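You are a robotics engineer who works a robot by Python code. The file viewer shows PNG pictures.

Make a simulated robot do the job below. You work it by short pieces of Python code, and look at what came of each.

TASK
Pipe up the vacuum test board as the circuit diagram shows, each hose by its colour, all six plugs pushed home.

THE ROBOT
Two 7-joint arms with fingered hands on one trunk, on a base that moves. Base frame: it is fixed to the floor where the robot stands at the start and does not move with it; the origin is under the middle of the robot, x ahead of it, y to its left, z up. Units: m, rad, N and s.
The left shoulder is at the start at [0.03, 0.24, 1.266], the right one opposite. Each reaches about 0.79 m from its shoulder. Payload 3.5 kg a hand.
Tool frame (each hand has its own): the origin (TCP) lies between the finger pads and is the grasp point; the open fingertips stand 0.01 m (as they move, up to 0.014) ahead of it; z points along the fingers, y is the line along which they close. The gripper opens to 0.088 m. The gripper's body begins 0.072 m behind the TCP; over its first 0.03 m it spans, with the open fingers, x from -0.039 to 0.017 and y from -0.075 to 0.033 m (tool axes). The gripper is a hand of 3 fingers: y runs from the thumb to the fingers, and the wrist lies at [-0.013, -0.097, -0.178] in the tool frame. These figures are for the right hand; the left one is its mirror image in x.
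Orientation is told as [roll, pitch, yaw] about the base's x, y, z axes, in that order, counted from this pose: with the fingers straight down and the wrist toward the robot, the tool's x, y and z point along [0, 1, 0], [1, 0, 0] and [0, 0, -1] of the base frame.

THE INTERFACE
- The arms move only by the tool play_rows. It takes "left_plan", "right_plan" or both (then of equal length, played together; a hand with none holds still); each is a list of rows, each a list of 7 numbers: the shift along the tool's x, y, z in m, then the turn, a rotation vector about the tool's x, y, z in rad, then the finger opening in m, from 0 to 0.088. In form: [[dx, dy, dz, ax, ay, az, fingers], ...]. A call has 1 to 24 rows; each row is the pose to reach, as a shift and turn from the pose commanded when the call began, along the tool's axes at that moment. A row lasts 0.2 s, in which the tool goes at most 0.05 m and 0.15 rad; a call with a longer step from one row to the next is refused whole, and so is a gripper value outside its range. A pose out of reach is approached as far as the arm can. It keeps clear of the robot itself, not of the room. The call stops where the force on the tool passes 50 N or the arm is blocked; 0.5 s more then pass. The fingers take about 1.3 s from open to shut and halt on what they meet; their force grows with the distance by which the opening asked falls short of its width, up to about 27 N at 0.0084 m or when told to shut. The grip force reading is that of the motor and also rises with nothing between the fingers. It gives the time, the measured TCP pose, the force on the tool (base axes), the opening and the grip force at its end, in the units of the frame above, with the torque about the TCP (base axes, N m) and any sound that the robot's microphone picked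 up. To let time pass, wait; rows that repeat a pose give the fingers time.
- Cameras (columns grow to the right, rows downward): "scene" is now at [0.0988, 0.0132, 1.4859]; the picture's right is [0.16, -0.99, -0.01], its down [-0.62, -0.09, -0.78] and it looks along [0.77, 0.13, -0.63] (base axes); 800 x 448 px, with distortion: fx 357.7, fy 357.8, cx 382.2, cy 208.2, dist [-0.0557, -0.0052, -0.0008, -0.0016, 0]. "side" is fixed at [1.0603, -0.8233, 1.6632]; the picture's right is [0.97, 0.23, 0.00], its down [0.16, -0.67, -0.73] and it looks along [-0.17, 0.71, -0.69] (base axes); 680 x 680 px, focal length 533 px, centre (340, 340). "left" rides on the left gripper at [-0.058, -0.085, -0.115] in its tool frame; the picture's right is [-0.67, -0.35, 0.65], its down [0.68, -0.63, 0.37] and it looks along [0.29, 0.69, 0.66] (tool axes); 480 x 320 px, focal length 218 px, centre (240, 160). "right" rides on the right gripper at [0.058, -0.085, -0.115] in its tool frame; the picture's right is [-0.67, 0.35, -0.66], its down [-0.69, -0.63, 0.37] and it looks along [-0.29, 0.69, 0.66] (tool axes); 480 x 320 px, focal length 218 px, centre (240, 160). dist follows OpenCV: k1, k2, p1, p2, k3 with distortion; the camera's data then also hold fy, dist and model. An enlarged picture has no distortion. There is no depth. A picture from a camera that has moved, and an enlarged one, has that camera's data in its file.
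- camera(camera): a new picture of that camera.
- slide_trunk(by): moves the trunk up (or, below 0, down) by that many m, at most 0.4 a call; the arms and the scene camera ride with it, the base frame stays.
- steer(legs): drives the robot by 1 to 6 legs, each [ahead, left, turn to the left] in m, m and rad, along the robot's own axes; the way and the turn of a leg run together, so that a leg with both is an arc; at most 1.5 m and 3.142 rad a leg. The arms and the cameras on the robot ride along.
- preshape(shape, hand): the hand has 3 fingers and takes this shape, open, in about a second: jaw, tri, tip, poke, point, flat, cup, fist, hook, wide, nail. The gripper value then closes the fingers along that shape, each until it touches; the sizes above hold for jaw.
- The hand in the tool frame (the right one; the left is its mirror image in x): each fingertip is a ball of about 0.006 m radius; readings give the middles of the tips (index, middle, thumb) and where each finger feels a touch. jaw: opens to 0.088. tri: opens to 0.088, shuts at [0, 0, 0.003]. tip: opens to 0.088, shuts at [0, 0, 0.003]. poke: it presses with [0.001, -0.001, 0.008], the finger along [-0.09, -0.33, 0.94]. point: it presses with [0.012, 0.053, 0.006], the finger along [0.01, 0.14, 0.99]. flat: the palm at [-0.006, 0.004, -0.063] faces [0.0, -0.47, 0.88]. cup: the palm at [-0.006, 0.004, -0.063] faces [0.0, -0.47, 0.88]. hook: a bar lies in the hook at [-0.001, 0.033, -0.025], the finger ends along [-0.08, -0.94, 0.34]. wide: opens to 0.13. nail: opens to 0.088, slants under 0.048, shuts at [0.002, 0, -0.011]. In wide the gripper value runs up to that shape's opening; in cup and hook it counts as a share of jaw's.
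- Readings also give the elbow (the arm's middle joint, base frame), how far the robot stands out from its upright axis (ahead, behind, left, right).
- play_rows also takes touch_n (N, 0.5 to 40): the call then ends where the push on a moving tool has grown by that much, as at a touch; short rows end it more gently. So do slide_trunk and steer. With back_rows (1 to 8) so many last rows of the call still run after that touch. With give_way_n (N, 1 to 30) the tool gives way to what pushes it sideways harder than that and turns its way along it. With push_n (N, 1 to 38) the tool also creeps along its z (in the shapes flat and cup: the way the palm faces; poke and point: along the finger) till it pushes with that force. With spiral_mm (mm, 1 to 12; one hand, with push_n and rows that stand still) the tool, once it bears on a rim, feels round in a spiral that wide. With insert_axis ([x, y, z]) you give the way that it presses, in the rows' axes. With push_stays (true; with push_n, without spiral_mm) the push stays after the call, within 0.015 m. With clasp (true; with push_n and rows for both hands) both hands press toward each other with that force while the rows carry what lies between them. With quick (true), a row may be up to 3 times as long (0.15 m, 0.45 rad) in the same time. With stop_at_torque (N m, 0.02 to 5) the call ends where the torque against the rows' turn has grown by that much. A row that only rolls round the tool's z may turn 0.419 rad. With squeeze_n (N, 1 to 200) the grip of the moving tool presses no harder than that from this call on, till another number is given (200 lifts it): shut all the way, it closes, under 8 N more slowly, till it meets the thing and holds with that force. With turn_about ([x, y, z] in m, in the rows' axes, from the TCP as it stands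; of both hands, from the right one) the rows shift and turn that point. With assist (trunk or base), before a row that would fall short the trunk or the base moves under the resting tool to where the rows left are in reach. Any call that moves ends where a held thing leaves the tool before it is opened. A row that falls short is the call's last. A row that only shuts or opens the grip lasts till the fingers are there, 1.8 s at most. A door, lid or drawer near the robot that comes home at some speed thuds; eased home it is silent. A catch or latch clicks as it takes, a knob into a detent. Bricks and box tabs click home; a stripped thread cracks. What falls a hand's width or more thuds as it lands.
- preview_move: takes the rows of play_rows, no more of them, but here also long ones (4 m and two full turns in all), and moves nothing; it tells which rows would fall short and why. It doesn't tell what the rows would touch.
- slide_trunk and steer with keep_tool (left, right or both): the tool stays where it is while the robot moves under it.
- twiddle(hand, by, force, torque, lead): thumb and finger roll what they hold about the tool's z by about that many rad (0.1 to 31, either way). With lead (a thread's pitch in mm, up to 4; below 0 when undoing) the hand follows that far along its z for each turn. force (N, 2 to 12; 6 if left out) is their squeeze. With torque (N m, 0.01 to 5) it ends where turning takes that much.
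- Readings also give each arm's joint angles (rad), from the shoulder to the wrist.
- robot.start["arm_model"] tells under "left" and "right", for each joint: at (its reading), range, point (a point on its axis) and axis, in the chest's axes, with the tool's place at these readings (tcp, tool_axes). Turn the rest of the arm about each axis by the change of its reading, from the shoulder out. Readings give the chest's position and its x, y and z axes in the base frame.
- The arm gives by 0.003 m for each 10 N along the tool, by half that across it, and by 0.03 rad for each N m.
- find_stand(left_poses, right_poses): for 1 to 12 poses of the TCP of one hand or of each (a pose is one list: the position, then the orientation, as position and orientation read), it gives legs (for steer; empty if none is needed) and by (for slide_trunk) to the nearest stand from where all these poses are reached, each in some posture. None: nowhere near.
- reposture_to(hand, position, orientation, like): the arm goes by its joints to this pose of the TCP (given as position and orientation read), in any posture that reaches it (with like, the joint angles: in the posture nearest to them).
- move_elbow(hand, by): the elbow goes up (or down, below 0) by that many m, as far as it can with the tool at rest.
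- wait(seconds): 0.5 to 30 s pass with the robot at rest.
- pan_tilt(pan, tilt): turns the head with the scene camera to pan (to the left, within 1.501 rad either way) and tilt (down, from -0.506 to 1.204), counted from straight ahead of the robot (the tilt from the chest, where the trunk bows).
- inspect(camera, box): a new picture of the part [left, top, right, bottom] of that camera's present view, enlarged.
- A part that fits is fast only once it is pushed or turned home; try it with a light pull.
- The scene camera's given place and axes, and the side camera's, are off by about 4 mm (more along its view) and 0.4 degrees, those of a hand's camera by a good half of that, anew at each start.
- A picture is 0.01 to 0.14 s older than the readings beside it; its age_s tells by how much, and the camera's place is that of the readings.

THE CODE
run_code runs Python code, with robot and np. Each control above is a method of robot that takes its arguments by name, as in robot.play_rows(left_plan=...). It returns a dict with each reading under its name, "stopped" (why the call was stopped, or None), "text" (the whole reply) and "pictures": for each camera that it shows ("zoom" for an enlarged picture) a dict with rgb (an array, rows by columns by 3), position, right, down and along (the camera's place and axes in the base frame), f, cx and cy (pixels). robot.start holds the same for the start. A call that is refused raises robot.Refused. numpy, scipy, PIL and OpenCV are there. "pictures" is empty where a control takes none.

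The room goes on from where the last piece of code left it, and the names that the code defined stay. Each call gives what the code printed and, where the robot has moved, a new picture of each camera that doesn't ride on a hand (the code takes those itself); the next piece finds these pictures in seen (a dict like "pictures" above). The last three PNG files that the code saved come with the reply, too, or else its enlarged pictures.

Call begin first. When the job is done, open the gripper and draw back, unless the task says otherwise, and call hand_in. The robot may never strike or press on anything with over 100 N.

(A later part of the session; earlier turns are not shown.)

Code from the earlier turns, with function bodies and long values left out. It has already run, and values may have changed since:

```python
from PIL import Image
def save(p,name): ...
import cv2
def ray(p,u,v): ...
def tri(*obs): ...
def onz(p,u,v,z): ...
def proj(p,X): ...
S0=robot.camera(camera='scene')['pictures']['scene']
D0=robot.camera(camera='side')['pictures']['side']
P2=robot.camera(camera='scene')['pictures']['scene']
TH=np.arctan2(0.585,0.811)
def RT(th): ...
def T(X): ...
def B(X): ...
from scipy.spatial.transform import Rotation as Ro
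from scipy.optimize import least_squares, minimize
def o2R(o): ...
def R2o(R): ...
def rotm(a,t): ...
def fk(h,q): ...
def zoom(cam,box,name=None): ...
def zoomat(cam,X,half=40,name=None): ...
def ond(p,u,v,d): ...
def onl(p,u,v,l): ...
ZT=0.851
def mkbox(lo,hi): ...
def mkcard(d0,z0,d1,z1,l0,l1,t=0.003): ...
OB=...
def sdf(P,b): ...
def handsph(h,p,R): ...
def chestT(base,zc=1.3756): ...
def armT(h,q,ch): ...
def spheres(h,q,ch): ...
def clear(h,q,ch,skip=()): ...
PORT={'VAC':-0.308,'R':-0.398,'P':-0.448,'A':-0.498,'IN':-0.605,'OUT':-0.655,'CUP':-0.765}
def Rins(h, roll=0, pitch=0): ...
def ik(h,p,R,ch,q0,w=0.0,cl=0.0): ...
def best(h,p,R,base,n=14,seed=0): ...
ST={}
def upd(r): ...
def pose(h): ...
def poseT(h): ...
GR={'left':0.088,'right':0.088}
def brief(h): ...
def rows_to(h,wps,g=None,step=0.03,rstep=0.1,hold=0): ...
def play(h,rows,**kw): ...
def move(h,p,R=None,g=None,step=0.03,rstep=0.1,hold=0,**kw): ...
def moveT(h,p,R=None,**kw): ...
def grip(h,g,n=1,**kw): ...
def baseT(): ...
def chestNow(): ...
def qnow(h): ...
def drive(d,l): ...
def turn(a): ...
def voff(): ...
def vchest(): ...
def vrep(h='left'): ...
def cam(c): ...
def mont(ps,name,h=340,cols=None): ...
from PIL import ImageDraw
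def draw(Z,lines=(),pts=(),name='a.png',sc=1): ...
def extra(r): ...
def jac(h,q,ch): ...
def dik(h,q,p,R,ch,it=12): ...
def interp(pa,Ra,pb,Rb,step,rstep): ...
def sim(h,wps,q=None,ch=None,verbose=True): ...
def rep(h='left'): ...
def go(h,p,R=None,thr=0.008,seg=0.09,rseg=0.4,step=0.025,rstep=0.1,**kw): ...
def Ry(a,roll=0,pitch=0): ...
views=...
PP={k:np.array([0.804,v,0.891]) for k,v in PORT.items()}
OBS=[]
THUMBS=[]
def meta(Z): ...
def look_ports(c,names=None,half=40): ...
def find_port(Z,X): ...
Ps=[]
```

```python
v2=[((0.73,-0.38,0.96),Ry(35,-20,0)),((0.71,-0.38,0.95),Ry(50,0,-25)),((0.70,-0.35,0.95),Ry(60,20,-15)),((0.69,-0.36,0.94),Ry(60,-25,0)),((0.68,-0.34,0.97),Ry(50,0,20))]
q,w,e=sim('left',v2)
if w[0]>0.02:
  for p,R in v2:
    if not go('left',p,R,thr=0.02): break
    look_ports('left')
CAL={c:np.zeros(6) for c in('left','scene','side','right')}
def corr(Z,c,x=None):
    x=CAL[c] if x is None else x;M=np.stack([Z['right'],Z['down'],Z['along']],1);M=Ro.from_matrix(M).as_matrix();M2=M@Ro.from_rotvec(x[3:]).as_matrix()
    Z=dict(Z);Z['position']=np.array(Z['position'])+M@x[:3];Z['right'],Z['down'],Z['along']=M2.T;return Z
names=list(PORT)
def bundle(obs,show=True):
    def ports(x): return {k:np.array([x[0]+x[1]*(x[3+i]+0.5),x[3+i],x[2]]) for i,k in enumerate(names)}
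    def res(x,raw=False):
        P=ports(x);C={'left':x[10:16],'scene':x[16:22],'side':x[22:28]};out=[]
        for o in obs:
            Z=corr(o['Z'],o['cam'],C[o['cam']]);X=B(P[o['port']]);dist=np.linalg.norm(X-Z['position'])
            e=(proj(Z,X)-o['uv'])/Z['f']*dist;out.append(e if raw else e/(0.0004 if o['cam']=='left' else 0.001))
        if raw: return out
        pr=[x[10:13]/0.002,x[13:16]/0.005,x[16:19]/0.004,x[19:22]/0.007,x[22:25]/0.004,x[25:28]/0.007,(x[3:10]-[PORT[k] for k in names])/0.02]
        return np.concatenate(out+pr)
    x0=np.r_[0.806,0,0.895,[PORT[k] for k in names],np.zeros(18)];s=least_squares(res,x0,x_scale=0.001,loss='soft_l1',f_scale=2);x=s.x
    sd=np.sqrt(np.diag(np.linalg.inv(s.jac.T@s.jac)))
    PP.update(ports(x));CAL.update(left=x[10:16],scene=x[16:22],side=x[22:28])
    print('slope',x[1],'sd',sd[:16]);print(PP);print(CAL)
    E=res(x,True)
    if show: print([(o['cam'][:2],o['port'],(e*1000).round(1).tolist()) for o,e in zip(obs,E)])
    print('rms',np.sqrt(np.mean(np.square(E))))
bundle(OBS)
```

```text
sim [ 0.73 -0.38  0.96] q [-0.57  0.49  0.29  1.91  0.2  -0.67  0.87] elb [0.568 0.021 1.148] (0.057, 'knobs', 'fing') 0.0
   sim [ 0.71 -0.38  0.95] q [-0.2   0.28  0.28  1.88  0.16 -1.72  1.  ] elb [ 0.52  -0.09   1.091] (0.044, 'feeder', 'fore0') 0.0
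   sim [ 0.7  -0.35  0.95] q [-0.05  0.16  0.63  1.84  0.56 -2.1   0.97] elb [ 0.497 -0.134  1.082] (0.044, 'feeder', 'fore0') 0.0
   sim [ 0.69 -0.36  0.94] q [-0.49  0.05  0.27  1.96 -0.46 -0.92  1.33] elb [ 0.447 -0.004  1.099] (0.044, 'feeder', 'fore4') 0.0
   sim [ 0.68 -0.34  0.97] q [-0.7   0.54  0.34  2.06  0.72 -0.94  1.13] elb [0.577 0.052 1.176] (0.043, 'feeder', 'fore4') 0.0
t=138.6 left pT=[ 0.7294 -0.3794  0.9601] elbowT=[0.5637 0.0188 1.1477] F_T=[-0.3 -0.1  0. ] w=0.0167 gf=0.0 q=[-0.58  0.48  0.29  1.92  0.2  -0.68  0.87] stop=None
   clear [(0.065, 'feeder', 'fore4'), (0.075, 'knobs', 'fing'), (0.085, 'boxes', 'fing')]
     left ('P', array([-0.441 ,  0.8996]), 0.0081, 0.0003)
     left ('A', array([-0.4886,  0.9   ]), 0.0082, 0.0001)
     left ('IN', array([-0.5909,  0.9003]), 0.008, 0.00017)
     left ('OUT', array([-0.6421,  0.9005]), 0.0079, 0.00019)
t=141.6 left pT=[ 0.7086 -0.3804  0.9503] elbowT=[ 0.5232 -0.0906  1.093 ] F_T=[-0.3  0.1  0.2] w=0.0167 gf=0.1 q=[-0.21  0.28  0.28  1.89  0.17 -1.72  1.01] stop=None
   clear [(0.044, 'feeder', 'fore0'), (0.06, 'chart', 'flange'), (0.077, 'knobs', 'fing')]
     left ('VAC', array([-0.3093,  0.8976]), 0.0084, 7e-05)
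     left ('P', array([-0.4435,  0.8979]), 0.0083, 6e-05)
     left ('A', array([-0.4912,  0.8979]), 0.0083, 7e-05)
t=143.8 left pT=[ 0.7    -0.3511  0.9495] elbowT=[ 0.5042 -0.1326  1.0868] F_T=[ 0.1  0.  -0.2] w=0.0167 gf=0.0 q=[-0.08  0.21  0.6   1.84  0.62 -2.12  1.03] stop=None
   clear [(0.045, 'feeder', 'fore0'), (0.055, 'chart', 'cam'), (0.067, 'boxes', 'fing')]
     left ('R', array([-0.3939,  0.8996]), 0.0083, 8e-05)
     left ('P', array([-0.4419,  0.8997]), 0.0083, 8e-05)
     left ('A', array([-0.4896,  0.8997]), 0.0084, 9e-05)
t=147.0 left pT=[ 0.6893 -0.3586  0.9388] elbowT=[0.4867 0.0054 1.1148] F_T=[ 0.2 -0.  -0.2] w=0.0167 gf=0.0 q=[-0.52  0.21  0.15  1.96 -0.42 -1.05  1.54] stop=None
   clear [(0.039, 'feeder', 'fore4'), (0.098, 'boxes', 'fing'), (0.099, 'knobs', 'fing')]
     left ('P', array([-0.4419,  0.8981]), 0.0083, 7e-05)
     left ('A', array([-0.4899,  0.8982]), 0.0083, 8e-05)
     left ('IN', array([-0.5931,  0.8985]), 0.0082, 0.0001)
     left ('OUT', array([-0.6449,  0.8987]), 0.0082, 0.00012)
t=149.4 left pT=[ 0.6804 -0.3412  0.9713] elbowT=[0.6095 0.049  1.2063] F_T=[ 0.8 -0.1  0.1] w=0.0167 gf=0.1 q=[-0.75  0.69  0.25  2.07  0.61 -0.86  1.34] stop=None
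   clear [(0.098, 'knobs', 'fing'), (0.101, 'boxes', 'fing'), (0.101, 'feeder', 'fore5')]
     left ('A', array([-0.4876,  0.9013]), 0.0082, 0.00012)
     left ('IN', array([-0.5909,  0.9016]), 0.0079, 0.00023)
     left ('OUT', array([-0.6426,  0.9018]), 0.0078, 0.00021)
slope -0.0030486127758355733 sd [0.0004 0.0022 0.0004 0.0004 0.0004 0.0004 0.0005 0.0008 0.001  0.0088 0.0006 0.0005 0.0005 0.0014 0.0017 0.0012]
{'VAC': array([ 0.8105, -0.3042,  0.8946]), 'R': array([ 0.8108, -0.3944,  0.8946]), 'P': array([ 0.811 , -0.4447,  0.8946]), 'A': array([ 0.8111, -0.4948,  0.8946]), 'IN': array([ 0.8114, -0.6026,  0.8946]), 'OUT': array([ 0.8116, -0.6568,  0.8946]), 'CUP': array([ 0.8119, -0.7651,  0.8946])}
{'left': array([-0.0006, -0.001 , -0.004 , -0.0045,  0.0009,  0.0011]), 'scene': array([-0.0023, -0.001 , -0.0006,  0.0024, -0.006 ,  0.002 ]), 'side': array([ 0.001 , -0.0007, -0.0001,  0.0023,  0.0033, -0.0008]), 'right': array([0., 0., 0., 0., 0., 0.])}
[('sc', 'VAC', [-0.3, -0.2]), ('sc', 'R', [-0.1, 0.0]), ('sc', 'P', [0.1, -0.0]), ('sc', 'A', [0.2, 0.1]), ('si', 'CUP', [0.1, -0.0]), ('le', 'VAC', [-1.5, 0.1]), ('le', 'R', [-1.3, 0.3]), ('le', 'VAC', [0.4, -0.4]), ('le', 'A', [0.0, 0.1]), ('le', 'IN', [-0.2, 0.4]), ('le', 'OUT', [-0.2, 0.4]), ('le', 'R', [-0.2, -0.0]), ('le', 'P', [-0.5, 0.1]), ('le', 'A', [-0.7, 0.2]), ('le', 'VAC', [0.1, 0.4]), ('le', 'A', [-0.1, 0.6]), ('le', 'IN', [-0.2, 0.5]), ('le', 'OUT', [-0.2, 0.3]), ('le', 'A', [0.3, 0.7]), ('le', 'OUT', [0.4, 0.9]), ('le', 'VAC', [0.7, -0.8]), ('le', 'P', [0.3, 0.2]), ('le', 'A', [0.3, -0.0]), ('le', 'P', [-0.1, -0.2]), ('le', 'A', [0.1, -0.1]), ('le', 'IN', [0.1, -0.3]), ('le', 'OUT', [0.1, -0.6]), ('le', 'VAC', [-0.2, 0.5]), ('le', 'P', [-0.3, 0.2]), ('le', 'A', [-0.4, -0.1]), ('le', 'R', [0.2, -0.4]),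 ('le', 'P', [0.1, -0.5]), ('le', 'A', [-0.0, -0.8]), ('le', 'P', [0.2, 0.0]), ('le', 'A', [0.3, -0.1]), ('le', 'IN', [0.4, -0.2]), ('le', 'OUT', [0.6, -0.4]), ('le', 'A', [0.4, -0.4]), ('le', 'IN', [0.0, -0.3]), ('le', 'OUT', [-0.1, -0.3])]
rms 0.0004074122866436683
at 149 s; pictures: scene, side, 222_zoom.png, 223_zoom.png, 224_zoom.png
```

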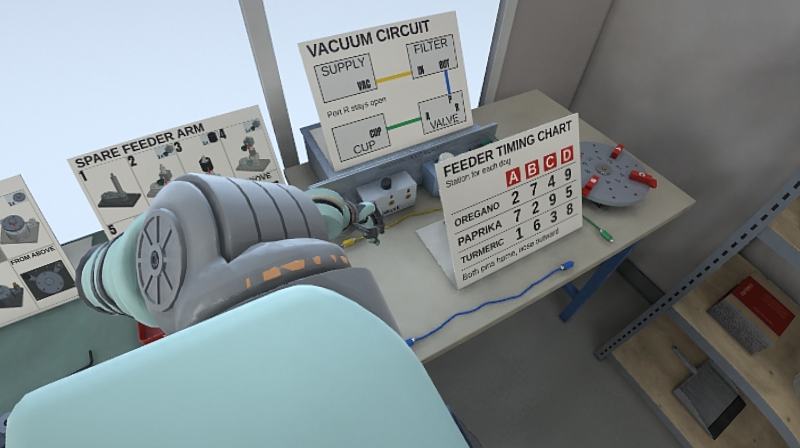

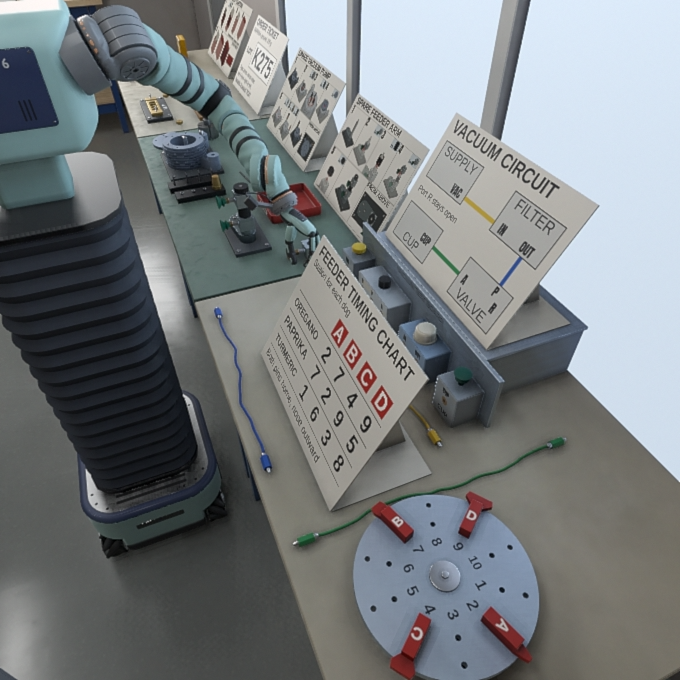

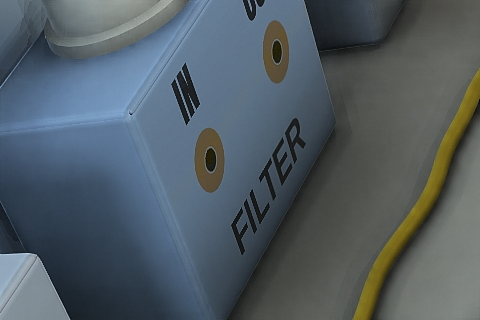

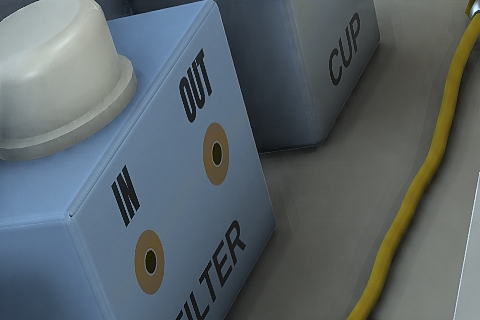

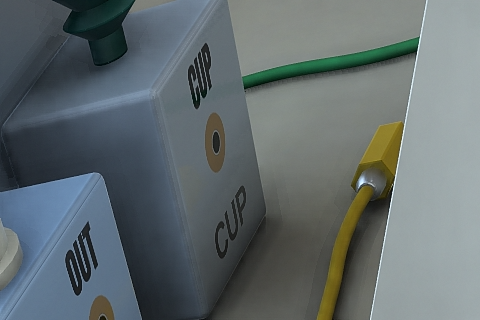

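```python
def ccam(c): return corr(cam(c),c)
def czoom(c,XT,half=40,name=None): return corr(zoomat(c,B(XT),half,name),c)
OB['boxes']=mkbox([0.811,-0.80,ZT],[0.87,-0.27,0.93]);OB['knobs']=mkbox([0.82,-0.785,ZT],[0.86,-0.285,0.957])
r=upd(robot.move_elbow(hand='left',by=0.08));rep()
go('left',(0.70,-0.37,0.93),Ry(55))
Y1=czoom('left',(0.768,-0.302,0.857),45,'a.png')
go('left',(0.735,-0.27,0.93),Ry(70))
Y2=czoom('left',(0.768,-0.302,0.857),45,'b.png');save(cam('left'),'c.png')
```

```text
t=150.5 left pT=[ 0.6803 -0.3413  0.9712] elbowT=[0.6789 0.0208 1.2822] F_T=[-0.7 -0.3 -1.1] w=0.0167 gf=0.1 q=[-0.81  1.08  0.03  2.07  0.3  -0.73  1.94] stop=None
   clear [(0.101, 'knobs', 'fing'), (0.106, 'boxes', 'fing'), (0.107, 'feeder', 'wrist')]
t=152.0 left pT=[ 0.698  -0.3704  0.9298] elbowT=[ 0.6831 -0.0523  1.2318] F_T=[-0.1 -0.2  0.1] w=0.0167 gf=0.0 q=[-0.44  1.05 -0.2   1.93  0.52 -1.27  1.92] stop=None
   clear [(0.075, 'boxes', 'fing'), (0.079, 'knobs', 'fing'), (0.092, 'chart', 'cam')]
t=154.8 left pT=[ 0.735  -0.2718  0.9302] elbowT=[0.6741 0.014  1.2584] F_T=[-0.1  0.4  0.3] w=0.0167 gf=0.1 q=[-0.73  1.02 -0.05  1.99  0.48 -1.29  2.13] stop=None
   clear [(0.04, 'boxes', 'fing'), (0.041, 'knobs', 'fing'), (0.082, 'board', 'fing')]
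at 155 s; pictures: scene, side, a.png, b.png, c.png
```

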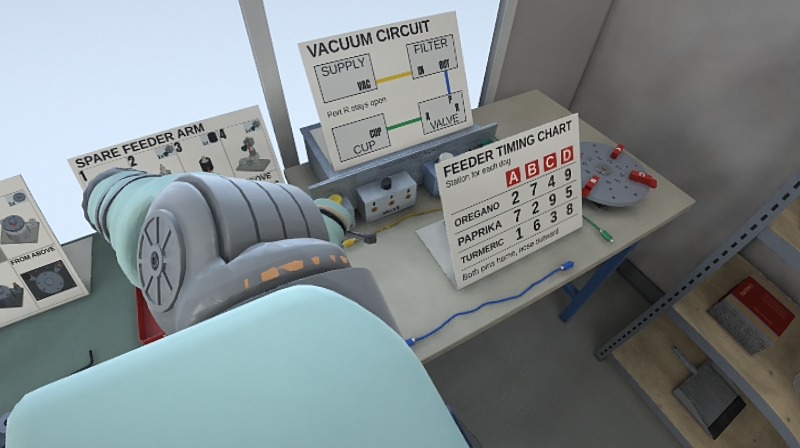

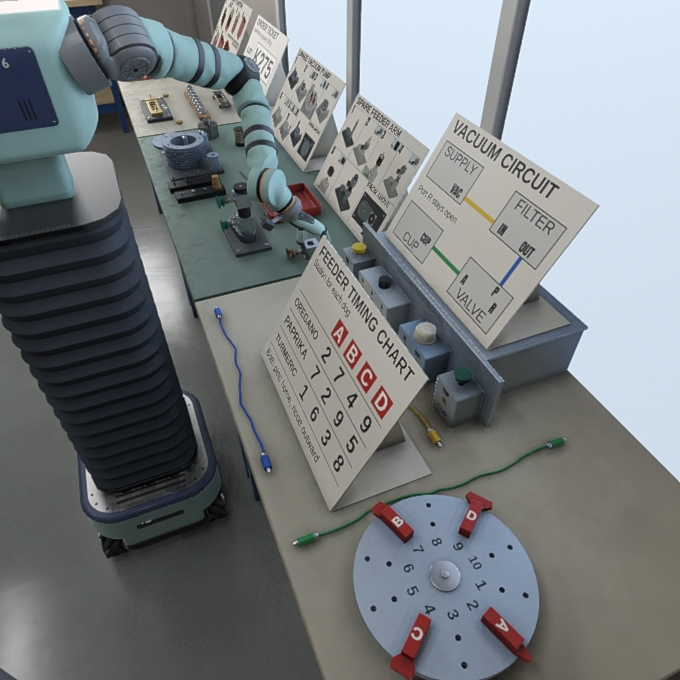

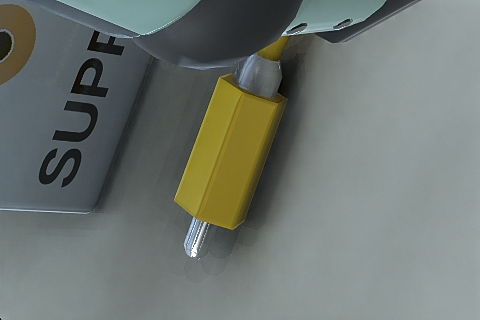

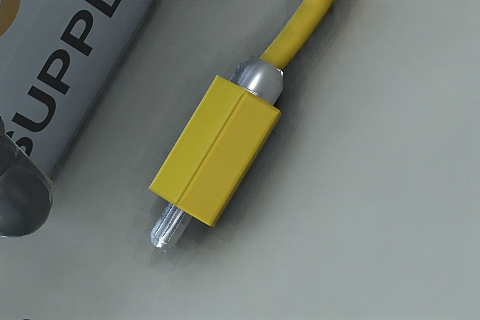

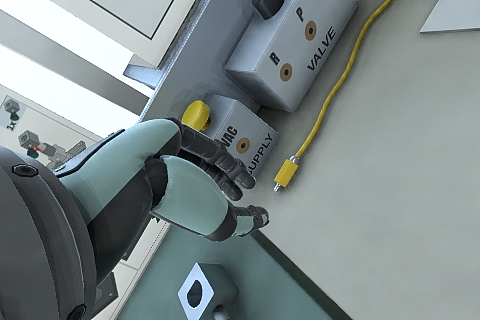

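```python
def cmask(Z,col):
    hsv=cv2.cvtColor(cv2.GaussianBlur(np.asarray(Z['rgb']).astype(np.uint8),(3,3),0),cv2.COLOR_RGB2HSV);h,s,v=[hsv[...,i].astype(int) for i in range(3)]
    m={'yellow':(h>17)&(h<35)&(s>130)&(v>35),'blue':(h>102)&(h<125)&(s>145)&(v>30),'green':(h>58)&(h<85)&(s>115)&(v>22)}[col]
    return m.astype(np.uint8)
PL=dict(L=0.03,Rc=0.0085,nose=0.012)
def hexpts(c,R,L=None,Rc=None):
    L=L or PL['L'];Rc=Rc or PL['Rc'];a=np.arange(6)*np.pi/3
    P=np.array([[sx*L/2,Rc*np.cos(t),Rc*np.sin(t)] for sx in(1,-1) for t in a]);return P@R.T+c
def projN(Z,P):
    d=P-Z['position'];z=d@Z['along'];return np.stack([Z['cx']+Z['f']*(d@Z['right'])/z,Z['cy']+Z['f']*(d@Z['down'])/z],1)
def hulld(uv,C):
    H=uv[cv2.convexHull(uv.astype(np.float32),returnPoints=False)[:,0]];E=np.roll(H,-1,0)-H;N=np.stack([E[:,1],-E[:,0]],1);N/=np.linalg.norm(N,axis=1)[:,None]+1e-12
    if ((H.mean(0)-H[0])@N[0])>0: N=-N
    return ((C[:,None,:]-H[None])*N[None]).sum(2).max(1)
def blob(Z,col,X):
    m=cmask(Z,col);dist=np.linalg.norm(X-Z['position']);k=max(3,int(Z['f']*0.0075/dist))
    core=cv2.morphologyEx(cv2.morphologyEx(m,cv2.MORPH_CLOSE,np.ones((5,5),np.uint8)),cv2.MORPH_OPEN,cv2.getStructuringElement(cv2.MORPH_ELLIPSE,(k,k)))
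    n,lab,st,ce=cv2.connectedComponentsWithStats(core);uv=proj(Z,X)
    if n<2: return None
    i=1+np.argmin(np.linalg.norm(ce[1:]-uv,axis=1));k2=max(3,k//2)|1
    mm=cv2.morphologyEx(m,cv2.MORPH_CLOSE,np.ones((5,5),np.uint8))&cv2.dilate((lab==i).astype(np.uint8),np.ones((k2,k2),np.uint8))
    c=max(cv2.findContours(mm,cv2.RETR_EXTERNAL,cv2.CHAIN_APPROX_NONE)[0],key=len)[:,0,:].astype(float)+0.5
    return c
def plugR(yaw,pitch=0,roll=0): return RT(yaw)@rotm([0,1,0],pitch)@rotm([1,0,0],roll)
def drawplug(Z,c,R,name=None,sc=1):
    # c,R in base frame
    P=hexpts(c,R);L=[(list(P[:6])+[P[0]],'red'),(list(P[6:])+[P[6]],'red')]+[([P[i],P[i+6]],'red') for i in range(6)]
    L.append(([c+R[:,0]*PL['L']/2,c+R[:,0]*(PL['L']/2+PL['nose'])],'cyan'))
    im=Image.fromarray(np.asarray(Z['rgb']).astype(np.uint8));im=im.resize((im.width*sc,im.height*sc),Image.LANCZOS);dr=ImageDraw.Draw(im)
    for l,cc in L: dr.line([tuple(x*sc) for x in projN(Z,np.array(l))],fill=cc,width=1)
    if name: im.save(name)
    return np.array(im)
Cs=[blob(Z,'yellow',B([0.768,-0.302,0.857])) for Z in(Y1,Y2)]
def f(x):
    P=hexpts(B(x[:3]),RT(TH)@plugR(x[3],0,x[6]),x[4],x[5]);return np.concatenate([hulld(projN(Z,P),C) for Z,C in zip((Y1,Y2),Cs)])
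s=least_squares(f,[0.768,-0.302,0.857,np.pi/2,0.03,0.0085,0.02],x_scale=[.001,.001,.001,.05,.001,.001,.1],loss='cauchy',f_scale=1.5);x=s.x;print(x,np.degrees(x[3]),np.median(abs(s.fun)))
PL.update(L=x[4],Rc=x[5])
X,e=tri((Y1,190,257),(Y2,157,247));print('tip',T(X),e,(T(X)-x[:3])@plugR(x[3]))
X,e=tri((Y1,266,57),(Y2,270,62));print('collar end',T(X),e,(T(X)-x[:3])@plugR(x[3]))
print('box corner',T(ond(Y1,93,212,0.8105)))
mont([drawplug(Z,B(x[:3]),RT(TH)@plugR(x[3],0,x[6]),sc=2) for Z in(Y1,Y2)],'a.png',560)
```

```text
[ 0.7712 -0.3012  0.8572  1.5717  0.0259  0.0077  0.016 ] 90.05305564178823 0.750275166139835
tip [ 0.7717 -0.2789  0.8581] [0.0006, 0.0006] [ 0.0224 -0.0005  0.0009]
collar end [ 0.7709 -0.3216  0.8583] [0.0009, 0.0009] [-0.0204  0.0003  0.001 ]
box corner [ 0.8105 -0.2692  0.8522]
at 155 s; pictures: a.png
```

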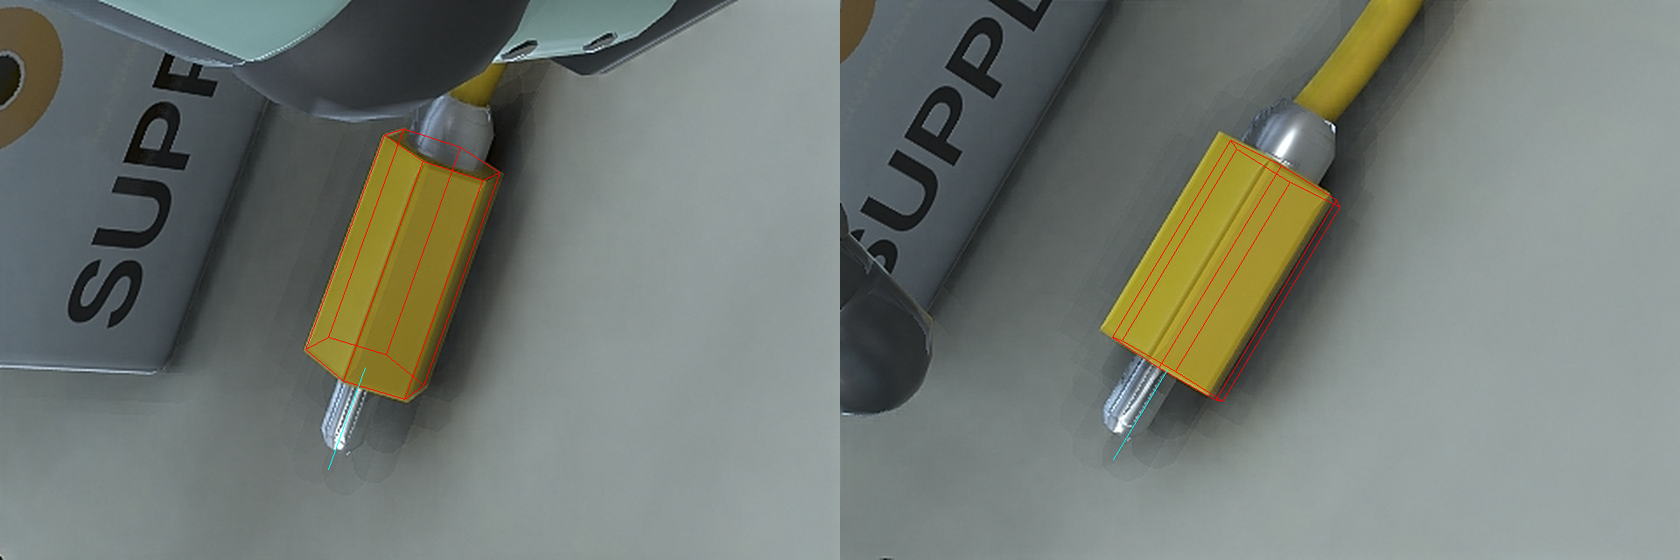

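```python
PL.update(L=0.026,Rc=0.008,nose=0.010)
S0c=corr(S0,'scene');D0c=corr(D0,'side');P2c=corr(P2,'scene')
for n,a,b in [('feedertop',(495,131),(240,186)),('plateFL',(429,196),(223,232)),('cupgreen',(482,186),(221,226)),('trayFR',(460,153),(270,224)),('card2TR',None,None)]:
    if a: print(n,*[T(x) if i==0 else x for i,x in enumerate(tri((P2c,*a),(D0c,*b)))])
for n,a,b in [('card2TR',(277,97),(429,156)),('card2TL',(108,132),(358,92)),('chartTR',(560,100),(429,378)),('chartTL',(432,128),(324,236)),('chartBL',(459,256),(261,354)),('chartBR',(574,208),(331,510)),('diagTL',(316,42),(455,113)),('diagBL',(345,156),(385,226))]:
    X,e=tri((S0c,*a),(D0c,*b));print(n,T(X),e)
print('part',T(onz(D0c,310,247,0.87)),T(onz(D0c,288,253,0.865)),'plate',[T(onz(D0c,*u,0.855)) for u in [(236,255),(272,248),(223,232)]])
go('left',(0.72,-0.36,0.90),Ry(10))
r=upd(robot.preshape(shape='tip',hand='left'));grip('left',0.008,n=2);print(ST['left_fingertips'])
go('left',(0.72,-0.37,0.872),Ry(0))
r=moveT('left',(0.72,-0.37,0.855),Ry(0),step=0.002,touch_n=2);rep();print(ST['left_fingertips'])
moveT('left',(0.72,-0.37,0.89),Ry(0));rep()
```

```text
feedertop [ 0.6295 -0.0318  1.0179] [0.0011, 0.0011]
plateFL [0.5865 0.0726 0.8374] [0.0059, 0.0059]
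cupgreen [ 0.5687 -0.0321  0.9208] [0.0065, 0.0065]
trayFR [0.7147 0.0248 0.8612] [0.0057, 0.0057]
card2TR [ 1.0682 -0.2107  1.1055] [0.0091, 0.0091]
card2TL [1.0613 0.2071 1.1174] [0.0005, 0.0005]
chartTR [ 0.6887 -0.8722  1.1176] [0.0006, 0.0006]
chartTL [ 0.692  -0.4712  1.1181] [0.0068, 0.0068]
chartBL [ 0.5393 -0.4711  0.854 ] [0.0021, 0.0021]
chartBR [ 0.5396 -0.8705  0.8556] [0.0001, 0.0001]
diagTL [ 1.0418 -0.3292  1.2461] [0.0025, 0.0025]
diagBL [ 0.8931 -0.3246  0.9956] [0.0081, 0.0081]
part [ 0.7697 -0.1492  0.87  ] [ 0.7087 -0.1465  0.865 ] plate [array([ 0.5821, -0.0885,  0.855 ]), array([ 0.6804, -0.0931,  0.855 ]), array([0.577 , 0.0362, 0.855 ])]
t=158.6 left pT=[ 0.72   -0.3589  0.9007] elbowT=[ 0.7169 -0.0798  1.2999] F_T=[ 0.3  0.1 -0.9] w=0.0167 gf=0.0 q=[-0.42  1.34 -0.49  1.66  0.15 -0.26  1.41] stop=None
   clear [(0.066, 'boxes', 'fing'), (0.071, 'table', 'fing'), (0.073, 'knobs', 'palm')]
[[0.0008, 0.0098, 0.003], [0.0076, -0.003, -0.0392], [-0.0006, -0.0113, 0.0031]]
t=162.9 left pT=[ 0.7189 -0.3693  0.8717] elbowT=[ 0.7174 -0.1032  1.2841] F_T=[ 0.1  0.9 -0.4] w=0.0075 gf=0.1 q=[-0.23  1.31 -0.7   1.5   0.08 -0.05  1.27] stop=None
   clear [(0.041, 'table', 'fing'), (0.055, 'knobs', 'flange'), (0.061, 'boxes', 'flange')]
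  > left_touch: [-, -, [-0.0028, -0.0139, 0.0099]]
  > stopped in row 8 (left hand): the force on the tool changed by as much as was asked; the commanded pose now lies on the row's line, as far along as the tool got
t=165.0 left pT=[ 0.721  -0.372   0.8611] elbowT=[ 0.7139 -0.1066  1.2729] F_T=[ 0.2 -0.3  1.3] w=0.0074 gf=0.1 q=[-0.22  1.27 -0.7   1.44  0.06 -0.02  1.24] stop=stopped in row 8 (left hand): the force on the tool changed by as much as was asked; the commanded pose now lies on the row's line, as far along as the tool got
   clear [(0.032, 'table', 'fing'), (0.049, 'knobs', 'flange'), (0.053, 'boxes', 'flange')]
[[0.0008, 0.0098, 0.003], [0.0076, -0.003, -0.0392], [-0.0006, -0.0113, 0.0031]]
t=165.6 left pT=[ 0.7189 -0.3686  0.8895] elbowT=[ 0.7216 -0.0964  1.2965] F_T=[0.1 0.  0.3] w=0.0074 gf=0.1 q=[-0.3   1.35 -0.63  1.57  0.1  -0.08  1.27] stop=None
   clear [(0.06, 'table', 'fing'), (0.064, 'knobs', 'flange'), (0.072, 'boxes', 'palm')]
at 166 s; pictures: scene, side
```

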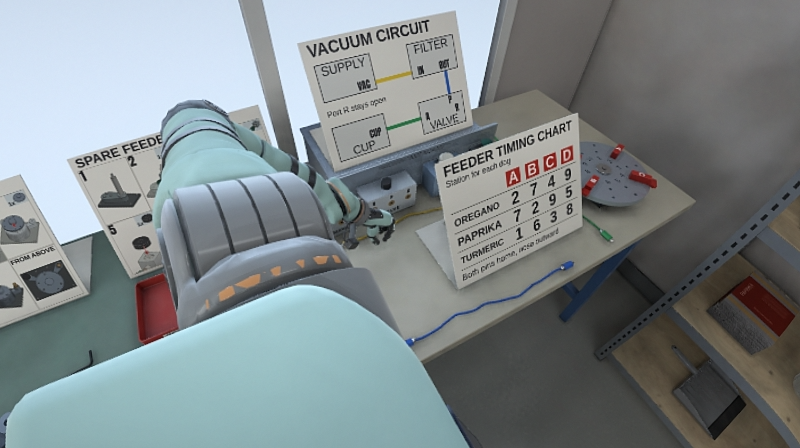

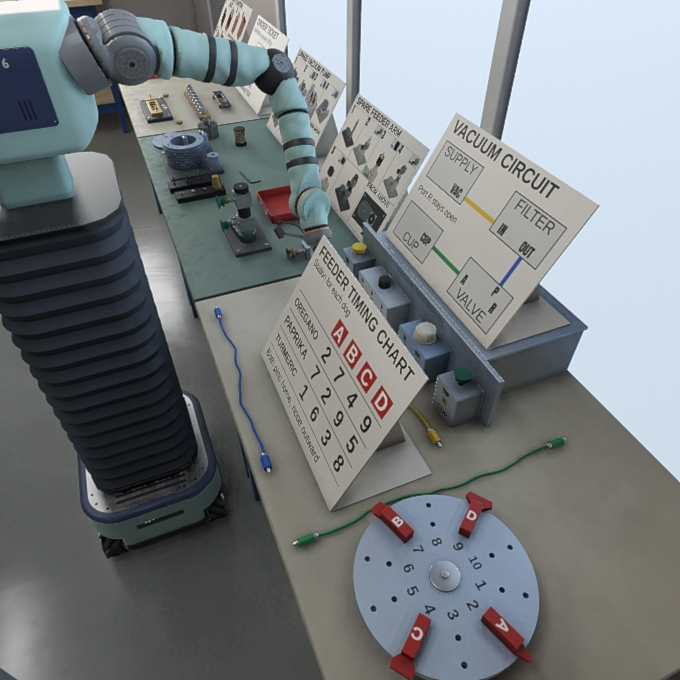

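```python
def rel(h,dT=(0,0,0),rT=(0,0,0),n=1,hold=0,g=None,**kw):
    _,R=poseT(h);g=GR[h] if g is None else g;d=R.T@np.array(dT,float);a=R.T@np.array(rT,float)
    rows=[[*map(float,d*i/n),*map(float,a*i/n),float(g)] for i in range(1,n+1)];return play(h,rows+[rows[-1]]*hold,**kw)
def rerr(h,R): return Ro.from_matrix(R@poseT(h)[1].T).as_rotvec()
p0=poseT('left')[0];c=np.zeros(3)
for d in [(0,0,0),(0,.001,0),(0,.001,0),(0,.001,0),(0,-.001,0),(0,-.001,0),(0,-.001,0),(0,0,.001),(0,0,.001),(0,0,-.001),(0,0,-.001),(.005,0,0),(.005,0,0),(-.005,0,0),(-.005,0,0)]:
    rel('left',d,hold=2);c+=d;print(c*1000,((poseT('left')[0]-p0)*1000).round(1),(rerr('left',Ry(0))*1000).round(0))
upd(robot.wait(seconds=2));print(((poseT('left')[0]-p0)*1000).round(1),ST['left_force'])
```

```text
[0. 0. 0.] [ 0.1 -0.1 -0.5] [-2.  8. -4.]
[0. 1. 0.] [ 0.   1.6 -1.3] [-2.  8. -4.]
[0. 2. 0.] [0.5 2.  0.8] [-2.  8. -4.]
[0. 3. 0.] [ 0.1  4.  -0.3] [-2.  8. -4.]
[0. 2. 0.] [0.3 2.8 0.9] [-2.  8. -4.]
[0. 1. 0.] [ 1.1  0.9 -1.6] [-2.  8. -4.]
[0. 0. 0.] [ 1.4  0.6 -1.1] [-2.  8. -4.]
[0. 0. 1.] [1.  0.7 0.1] [-2.  8. -4.]
[0. 0. 2.] [1.4 0.  2.3] [-2.  8. -4.]
[0. 0. 1.] [1.9 0.5 0.7] [-2.  8. -4.]
[0. 0. 0.] [-0.1  0.8  0. ] [-2.  8. -4.]
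[5. 0. 0.] [7.1 1.1 0. ] [-2.  8. -4.]
[10.  0.  0.] [10.9  1.  -1.5] [-0.  6. -4.]
[5. 0. 0.] [ 6.3  1.1 -1.2] [-2.  8. -4.]
[0. 0. 0.] [ 0.7  1.  -0.2] [-2.  8. -4.]
[ 0.7  1.  -0.2] [-0.3, 0.4, 0.6]
at 179 s; pictures: scene, side
```

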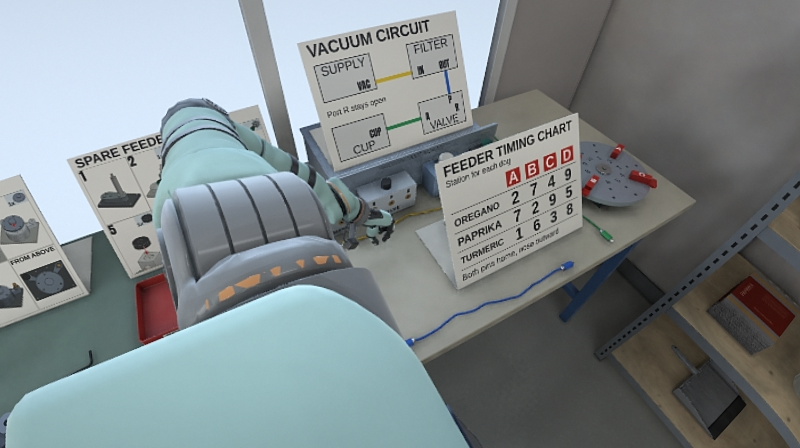

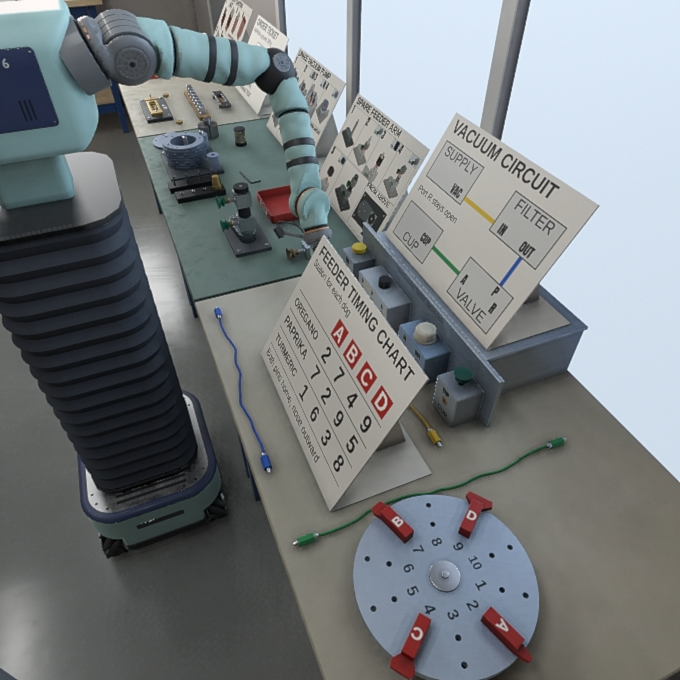

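```python
EST={}
def rawpose(h): return np.array(ST[h+'_position'],float),o2R(ST[h+'_orientation'])
def pose(h):
    p,R=rawpose(h)
    if h in EST and np.linalg.norm(EST[h][0]-p)<0.0035: return EST[h][0].copy(),R
    EST[h]=(p,0.0007**2);return p,R
def play(h,rows,**kw):
    p0,Rr=pose(h);v0=EST[h][1]
    r=upd(robot.play_rows(**{h+'_plan':rows},**kw));GR[h]=rows[-1][6];extra(r)
    p,R=rawpose(h);pr=p0+Rr@np.array(rows[-1][:3]);dd=np.linalg.norm(rows[-1][:3])+0.2*np.linalg.norm(rows[-1][3:6])
    v=v0+0.00012**2+(0.008*dd)**2
    if r['stopped'] or 'push_n' in kw or np.linalg.norm(pr-p)>0.0035: EST[h]=(p,0.0007**2)
    else: K=v/(v+0.0007**2);EST[h]=(pr+K*(p-pr),v*(1-K))
    return r
def fixZ(Z,c):
    Z=corr(Z,c)
    if c in('left','right'): Z['position']=Z['position']+pose(c)[0]-rawpose(c)[0]
    return Z
def ccam(c): return fixZ(cam(c),c)
def czoom(c,XT,half=40,name=None): return fixZ(zoomat(c,B(XT),half,name),c)
def settle(h,p,R,n=2,**kw):
    for i in range(n): moveT(h,p,R,**kw)
OB['chart']=mkcard(0.539,ZT,0.690,1.119,-0.873,-0.470);OB['prop']=mkcard(0.719-0.03,ZT-0.008,0.66-0.03,1.06-0.008,-0.795,-0.545,0.031)
OB['feeder']=mkbox([0.565,-0.085,ZT],[0.68,0.04,1.02]);OB['part']=mkbox([0.69,-0.17,ZT],[0.79,-0.125,0.89]);OB['card2']=mkcard(0.9,ZT,1.062,1.12,-0.205,0.21)
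OB['board']=mkbox([0.868,-0.82,ZT],[0.88,-0.253,0.982]);OB['diag']=mkcard(0.89,0.98,1.042,1.246,-0.75,-0.325)
Rs=Ry(0,0,-8)
go('left',(0.775,-0.308,0.90),Rs,thr=0.005)
go('left',(0.7915,-0.308,0.885),Rs,thr=-0.002);settle('left',(0.7915,-0.308,0.885),Rs);rep()
save(cam('left'),'a.png');czoom('left',(0.785,-0.305,0.87),70,'b.png');czoom('scene',(0.785,-0.305,0.89),70,'c.png');
```

```text
t=180.8 left pT=[ 0.7748 -0.3086  0.8999] elbowT=[ 0.7152 -0.0469  1.3074] F_T=[-1.2  0.4 -0.5] w=0.0074 gf=0.0 q=[-0.6   1.31 -0.34  1.55 -0.01 -0.04  1.18] stop=None
   clear [(0.023, 'boxes', 'fing'), (0.032, 'knobs', 'fing'), (0.064, 'board', 'flange')]
t=182.2 left pT=[ 0.7914 -0.3076  0.8846] elbowT=[ 0.7125 -0.0545  1.2962] F_T=[-0.8  0.4  0.3] w=0.0074 gf=0.1 q=[-0.53  1.28 -0.39  1.44 -0.04  0.03  1.15] stop=None
   clear [(0.007, 'boxes', 'fing'), (0.013, 'knobs', 'palm'), (0.044, 'board', 'flange')]
t=183.1 left pT=[ 0.7918 -0.308   0.8852] elbowT=[ 0.7125 -0.0545  1.2962] F_T=[ 1.3  0.6 -0.4] w=0.0074 gf=0.0 q=[-0.53  1.28 -0.39  1.43 -0.04  0.04  1.14] stop=None
   clear [(0.007, 'boxes', 'fing'), (0.012, 'knobs', 'palm'), (0.044, 'board', 'flange')]
at 183 s; pictures: scene, side, a.png, b.png, c.png
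```

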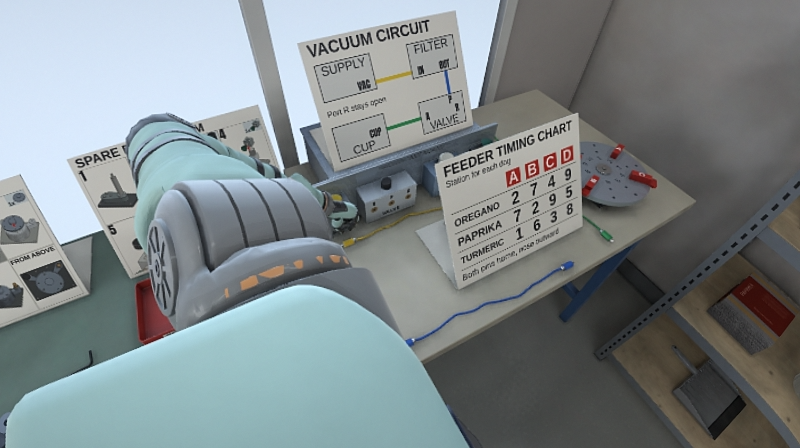

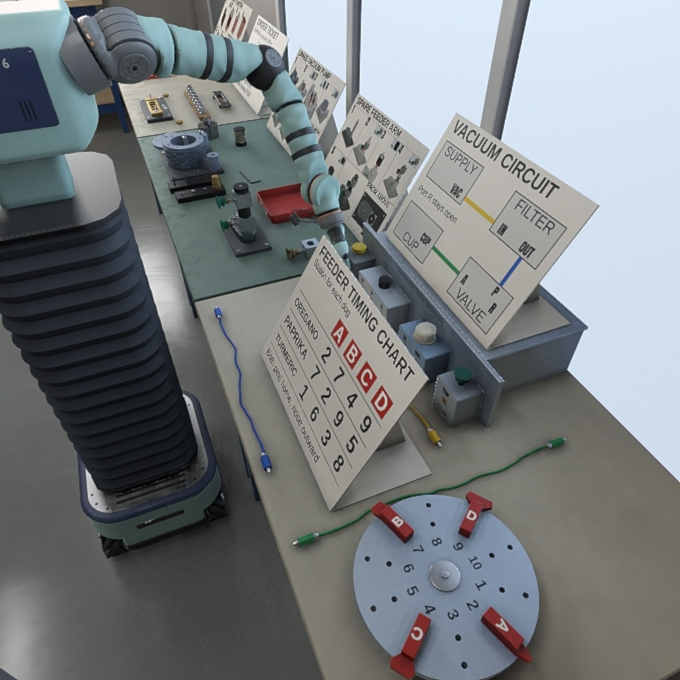

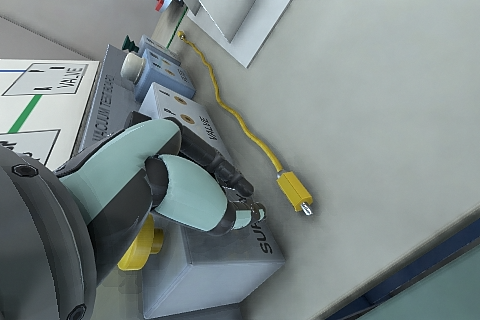

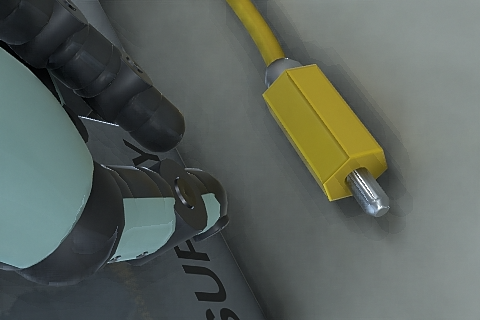

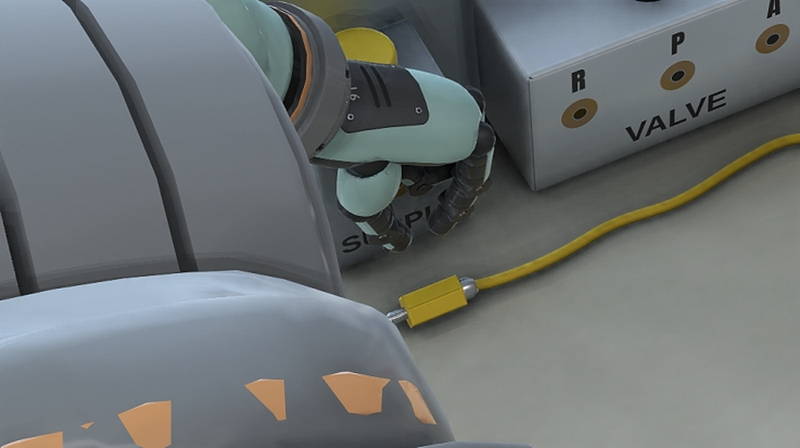

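```python
Rs=Ry(0,0,-15)
go('left',(0.790,-0.309,0.88),Rs,thr=0.002)
r=moveT('left',(0.789,-0.309,0.8628),Rs,step=0.004,touch_n=3);rep()
if not r['stopped']:
    r=moveT('left',(0.715,-0.309,0.8628),Rs,step=0.005,touch_n=4);rep()
    moveT('left',(0.72,-0.309,0.8635),Rs);go('left',(0.72,-0.309,0.91),Rs)
save(cam('left'),'a.png')
```

```text
t=184.0 left pT=[ 0.7898 -0.309   0.8803] elbowT=[ 0.7045 -0.0413  1.2781] F_T=[ 0.2 -0.5 -0.2] w=0.0074 gf=0.0 q=[-0.56  1.21 -0.32  1.49 -0.07 -0.14  1.11] stop=None
   clear [(0.012, 'boxes', 'fing'), (0.021, 'knobs', 'fing'), (0.051, 'table', 'fing')]
t=185.4 left pT=[ 0.789  -0.3093  0.8629] elbowT=[ 0.6955 -0.0433  1.2628] F_T=[ 0.4 -0.8 -0.1] w=0.0074 gf=0.1 q=[-0.52  1.16 -0.35  1.43 -0.09 -0.11  1.09] stop=None
   clear [(0.013, 'boxes', 'fing'), (0.018, 'knobs', 'palm'), (0.034, 'table', 'fing')]
t=188.9 left pT=[ 0.715  -0.3086  0.8626] elbowT=[ 0.6825 -0.0267  1.253 ] F_T=[ 0.2 -0.2  0.7] w=0.0074 gf=0.1 q=[-0.58  1.09 -0.33  1.68 -0.07 -0.39  1.12] stop=None
   clear [(0.032, 'table', 'fing'), (0.051, 'feeder', 'fore5'), (0.084, 'part', 'cam')]
t=190.5 left pT=[ 0.7201 -0.3082  0.9098] elbowT=[ 0.702  -0.0194  1.2974] F_T=[-0.1 -0.4  0.9] w=0.0074 gf=0.1 q=[-0.7   1.22 -0.25  1.83 -0.01 -0.44  1.18] stop=None
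   clear [(0.08, 'feeder', 'wrist'), (0.081, 'table', 'fing'), (0.082, 'boxes', 'fing')]
at 190 s; pictures: scene, side, a.png
```

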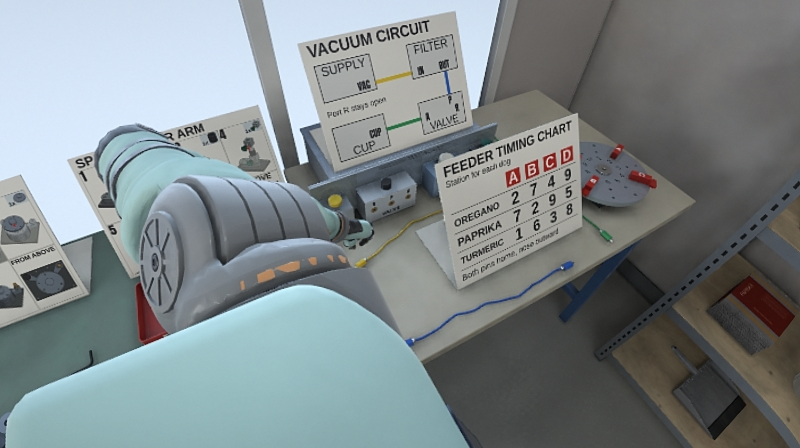

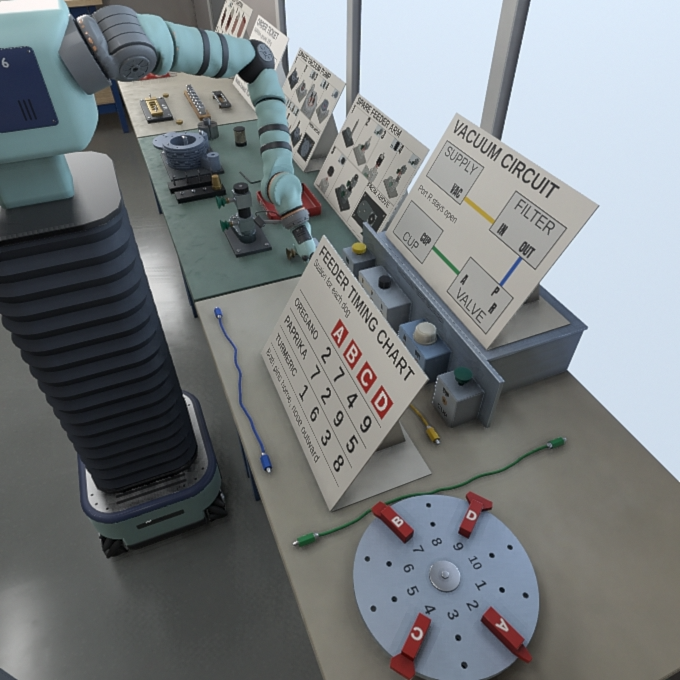

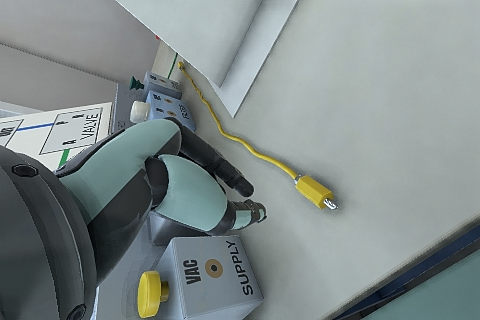

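```python
ZP=0.858
def fit_table(Zs,col,c0,yaw0,name='a.png',z=ZP,free=False):
    X0=B([c0[0],c0[1],z]);Cs=[blob(Z,col,X0) for Z in Zs]
    c1=T(onz(Zs[0],*Cs[0].mean(0),z));res=[]
    def mk(x): return B([x[0],x[1],z+x[4]]),RT(TH)@plugR(x[2],x[5],x[3])
    def f(x):
        P=hexpts(*mk(x));return np.concatenate([hulld(projN(Z,P),C) for Z,C in zip(Zs,Cs)]+[[x[3]/0.05,x[4]/(0.002 if free else 0.0001),x[5]/(0.1 if free else 0.002)]])
    for dy in(-0.5,0,0.5):
        s=least_squares(f,[c1[0],c1[1],np.radians(yaw0)+dy,0,0,0],x_scale=[.001,.001,.05,.1,.001,.05],loss='soft_l1',f_scale=1.5);res.append((s.cost,s))
    s=min(res,key=lambda t:t[0])[1];x=s.x
    print('plug',col,x[:2],'yaw',np.degrees(x[2]).round(1),'roll,dz,pitch',x[3:],'med',np.median(abs(s.fun)).round(2))
    if name: mont([drawplug(Z,*mk(x),sc=1) for Z in Zs],name,320)
    return np.array([x[0],x[1],z+x[4]]),np.degrees(x[2])
P=ccam('left');c0=T(onz(P,314,191,ZP));print(c0)
Z=czoom('left',c0,45);c,yaw=fit_table([Z],'yellow',c0,110,'a.png')
r=upd(robot.preshape(shape='jaw',hand='left'));grip('left',0.036,n=2)
def over(c,yaw,dz,back=0.0055): return np.array(c)-back*RT(np.radians(yaw))[:,0]+[0,0,dz]
print(sim('left',[(over(c,yaw,0.05),Ry(yaw)),(over(c,yaw,0.003),Ry(yaw))]))
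```

```text
[ 0.6994 -0.3059  0.858 ]
plug yellow [ 0.7038 -0.3118] yaw 105.0 roll,dz,pitch [ 0.0663 -0.0093  0.0012] med 0.76
   sim [ 0.7052 -0.3171  0.8987] q [-0.29  0.25  0.3   1.81  0.3  -1.91  2.13] elb [ 0.513 -0.059  1.094] (0.027, 'feeder', 'fore1') 0.0
   sim [ 0.7052 -0.3171  0.8517] q [-0.28  0.28  0.22  1.63  0.23 -1.74  2.17] elb [ 0.521 -0.064  1.096] (0.02, 'feeder', 'fore1') 0.0
(array([-0.2807,  0.2841,  0.225 ,  1.6314,  0.226 , -1.7423,  2.1732]), (0.02, 'feeder', 'fore1'), np.float64(2.2663750918874908e-07))
at 193 s; pictures: scene, side, a.png
```

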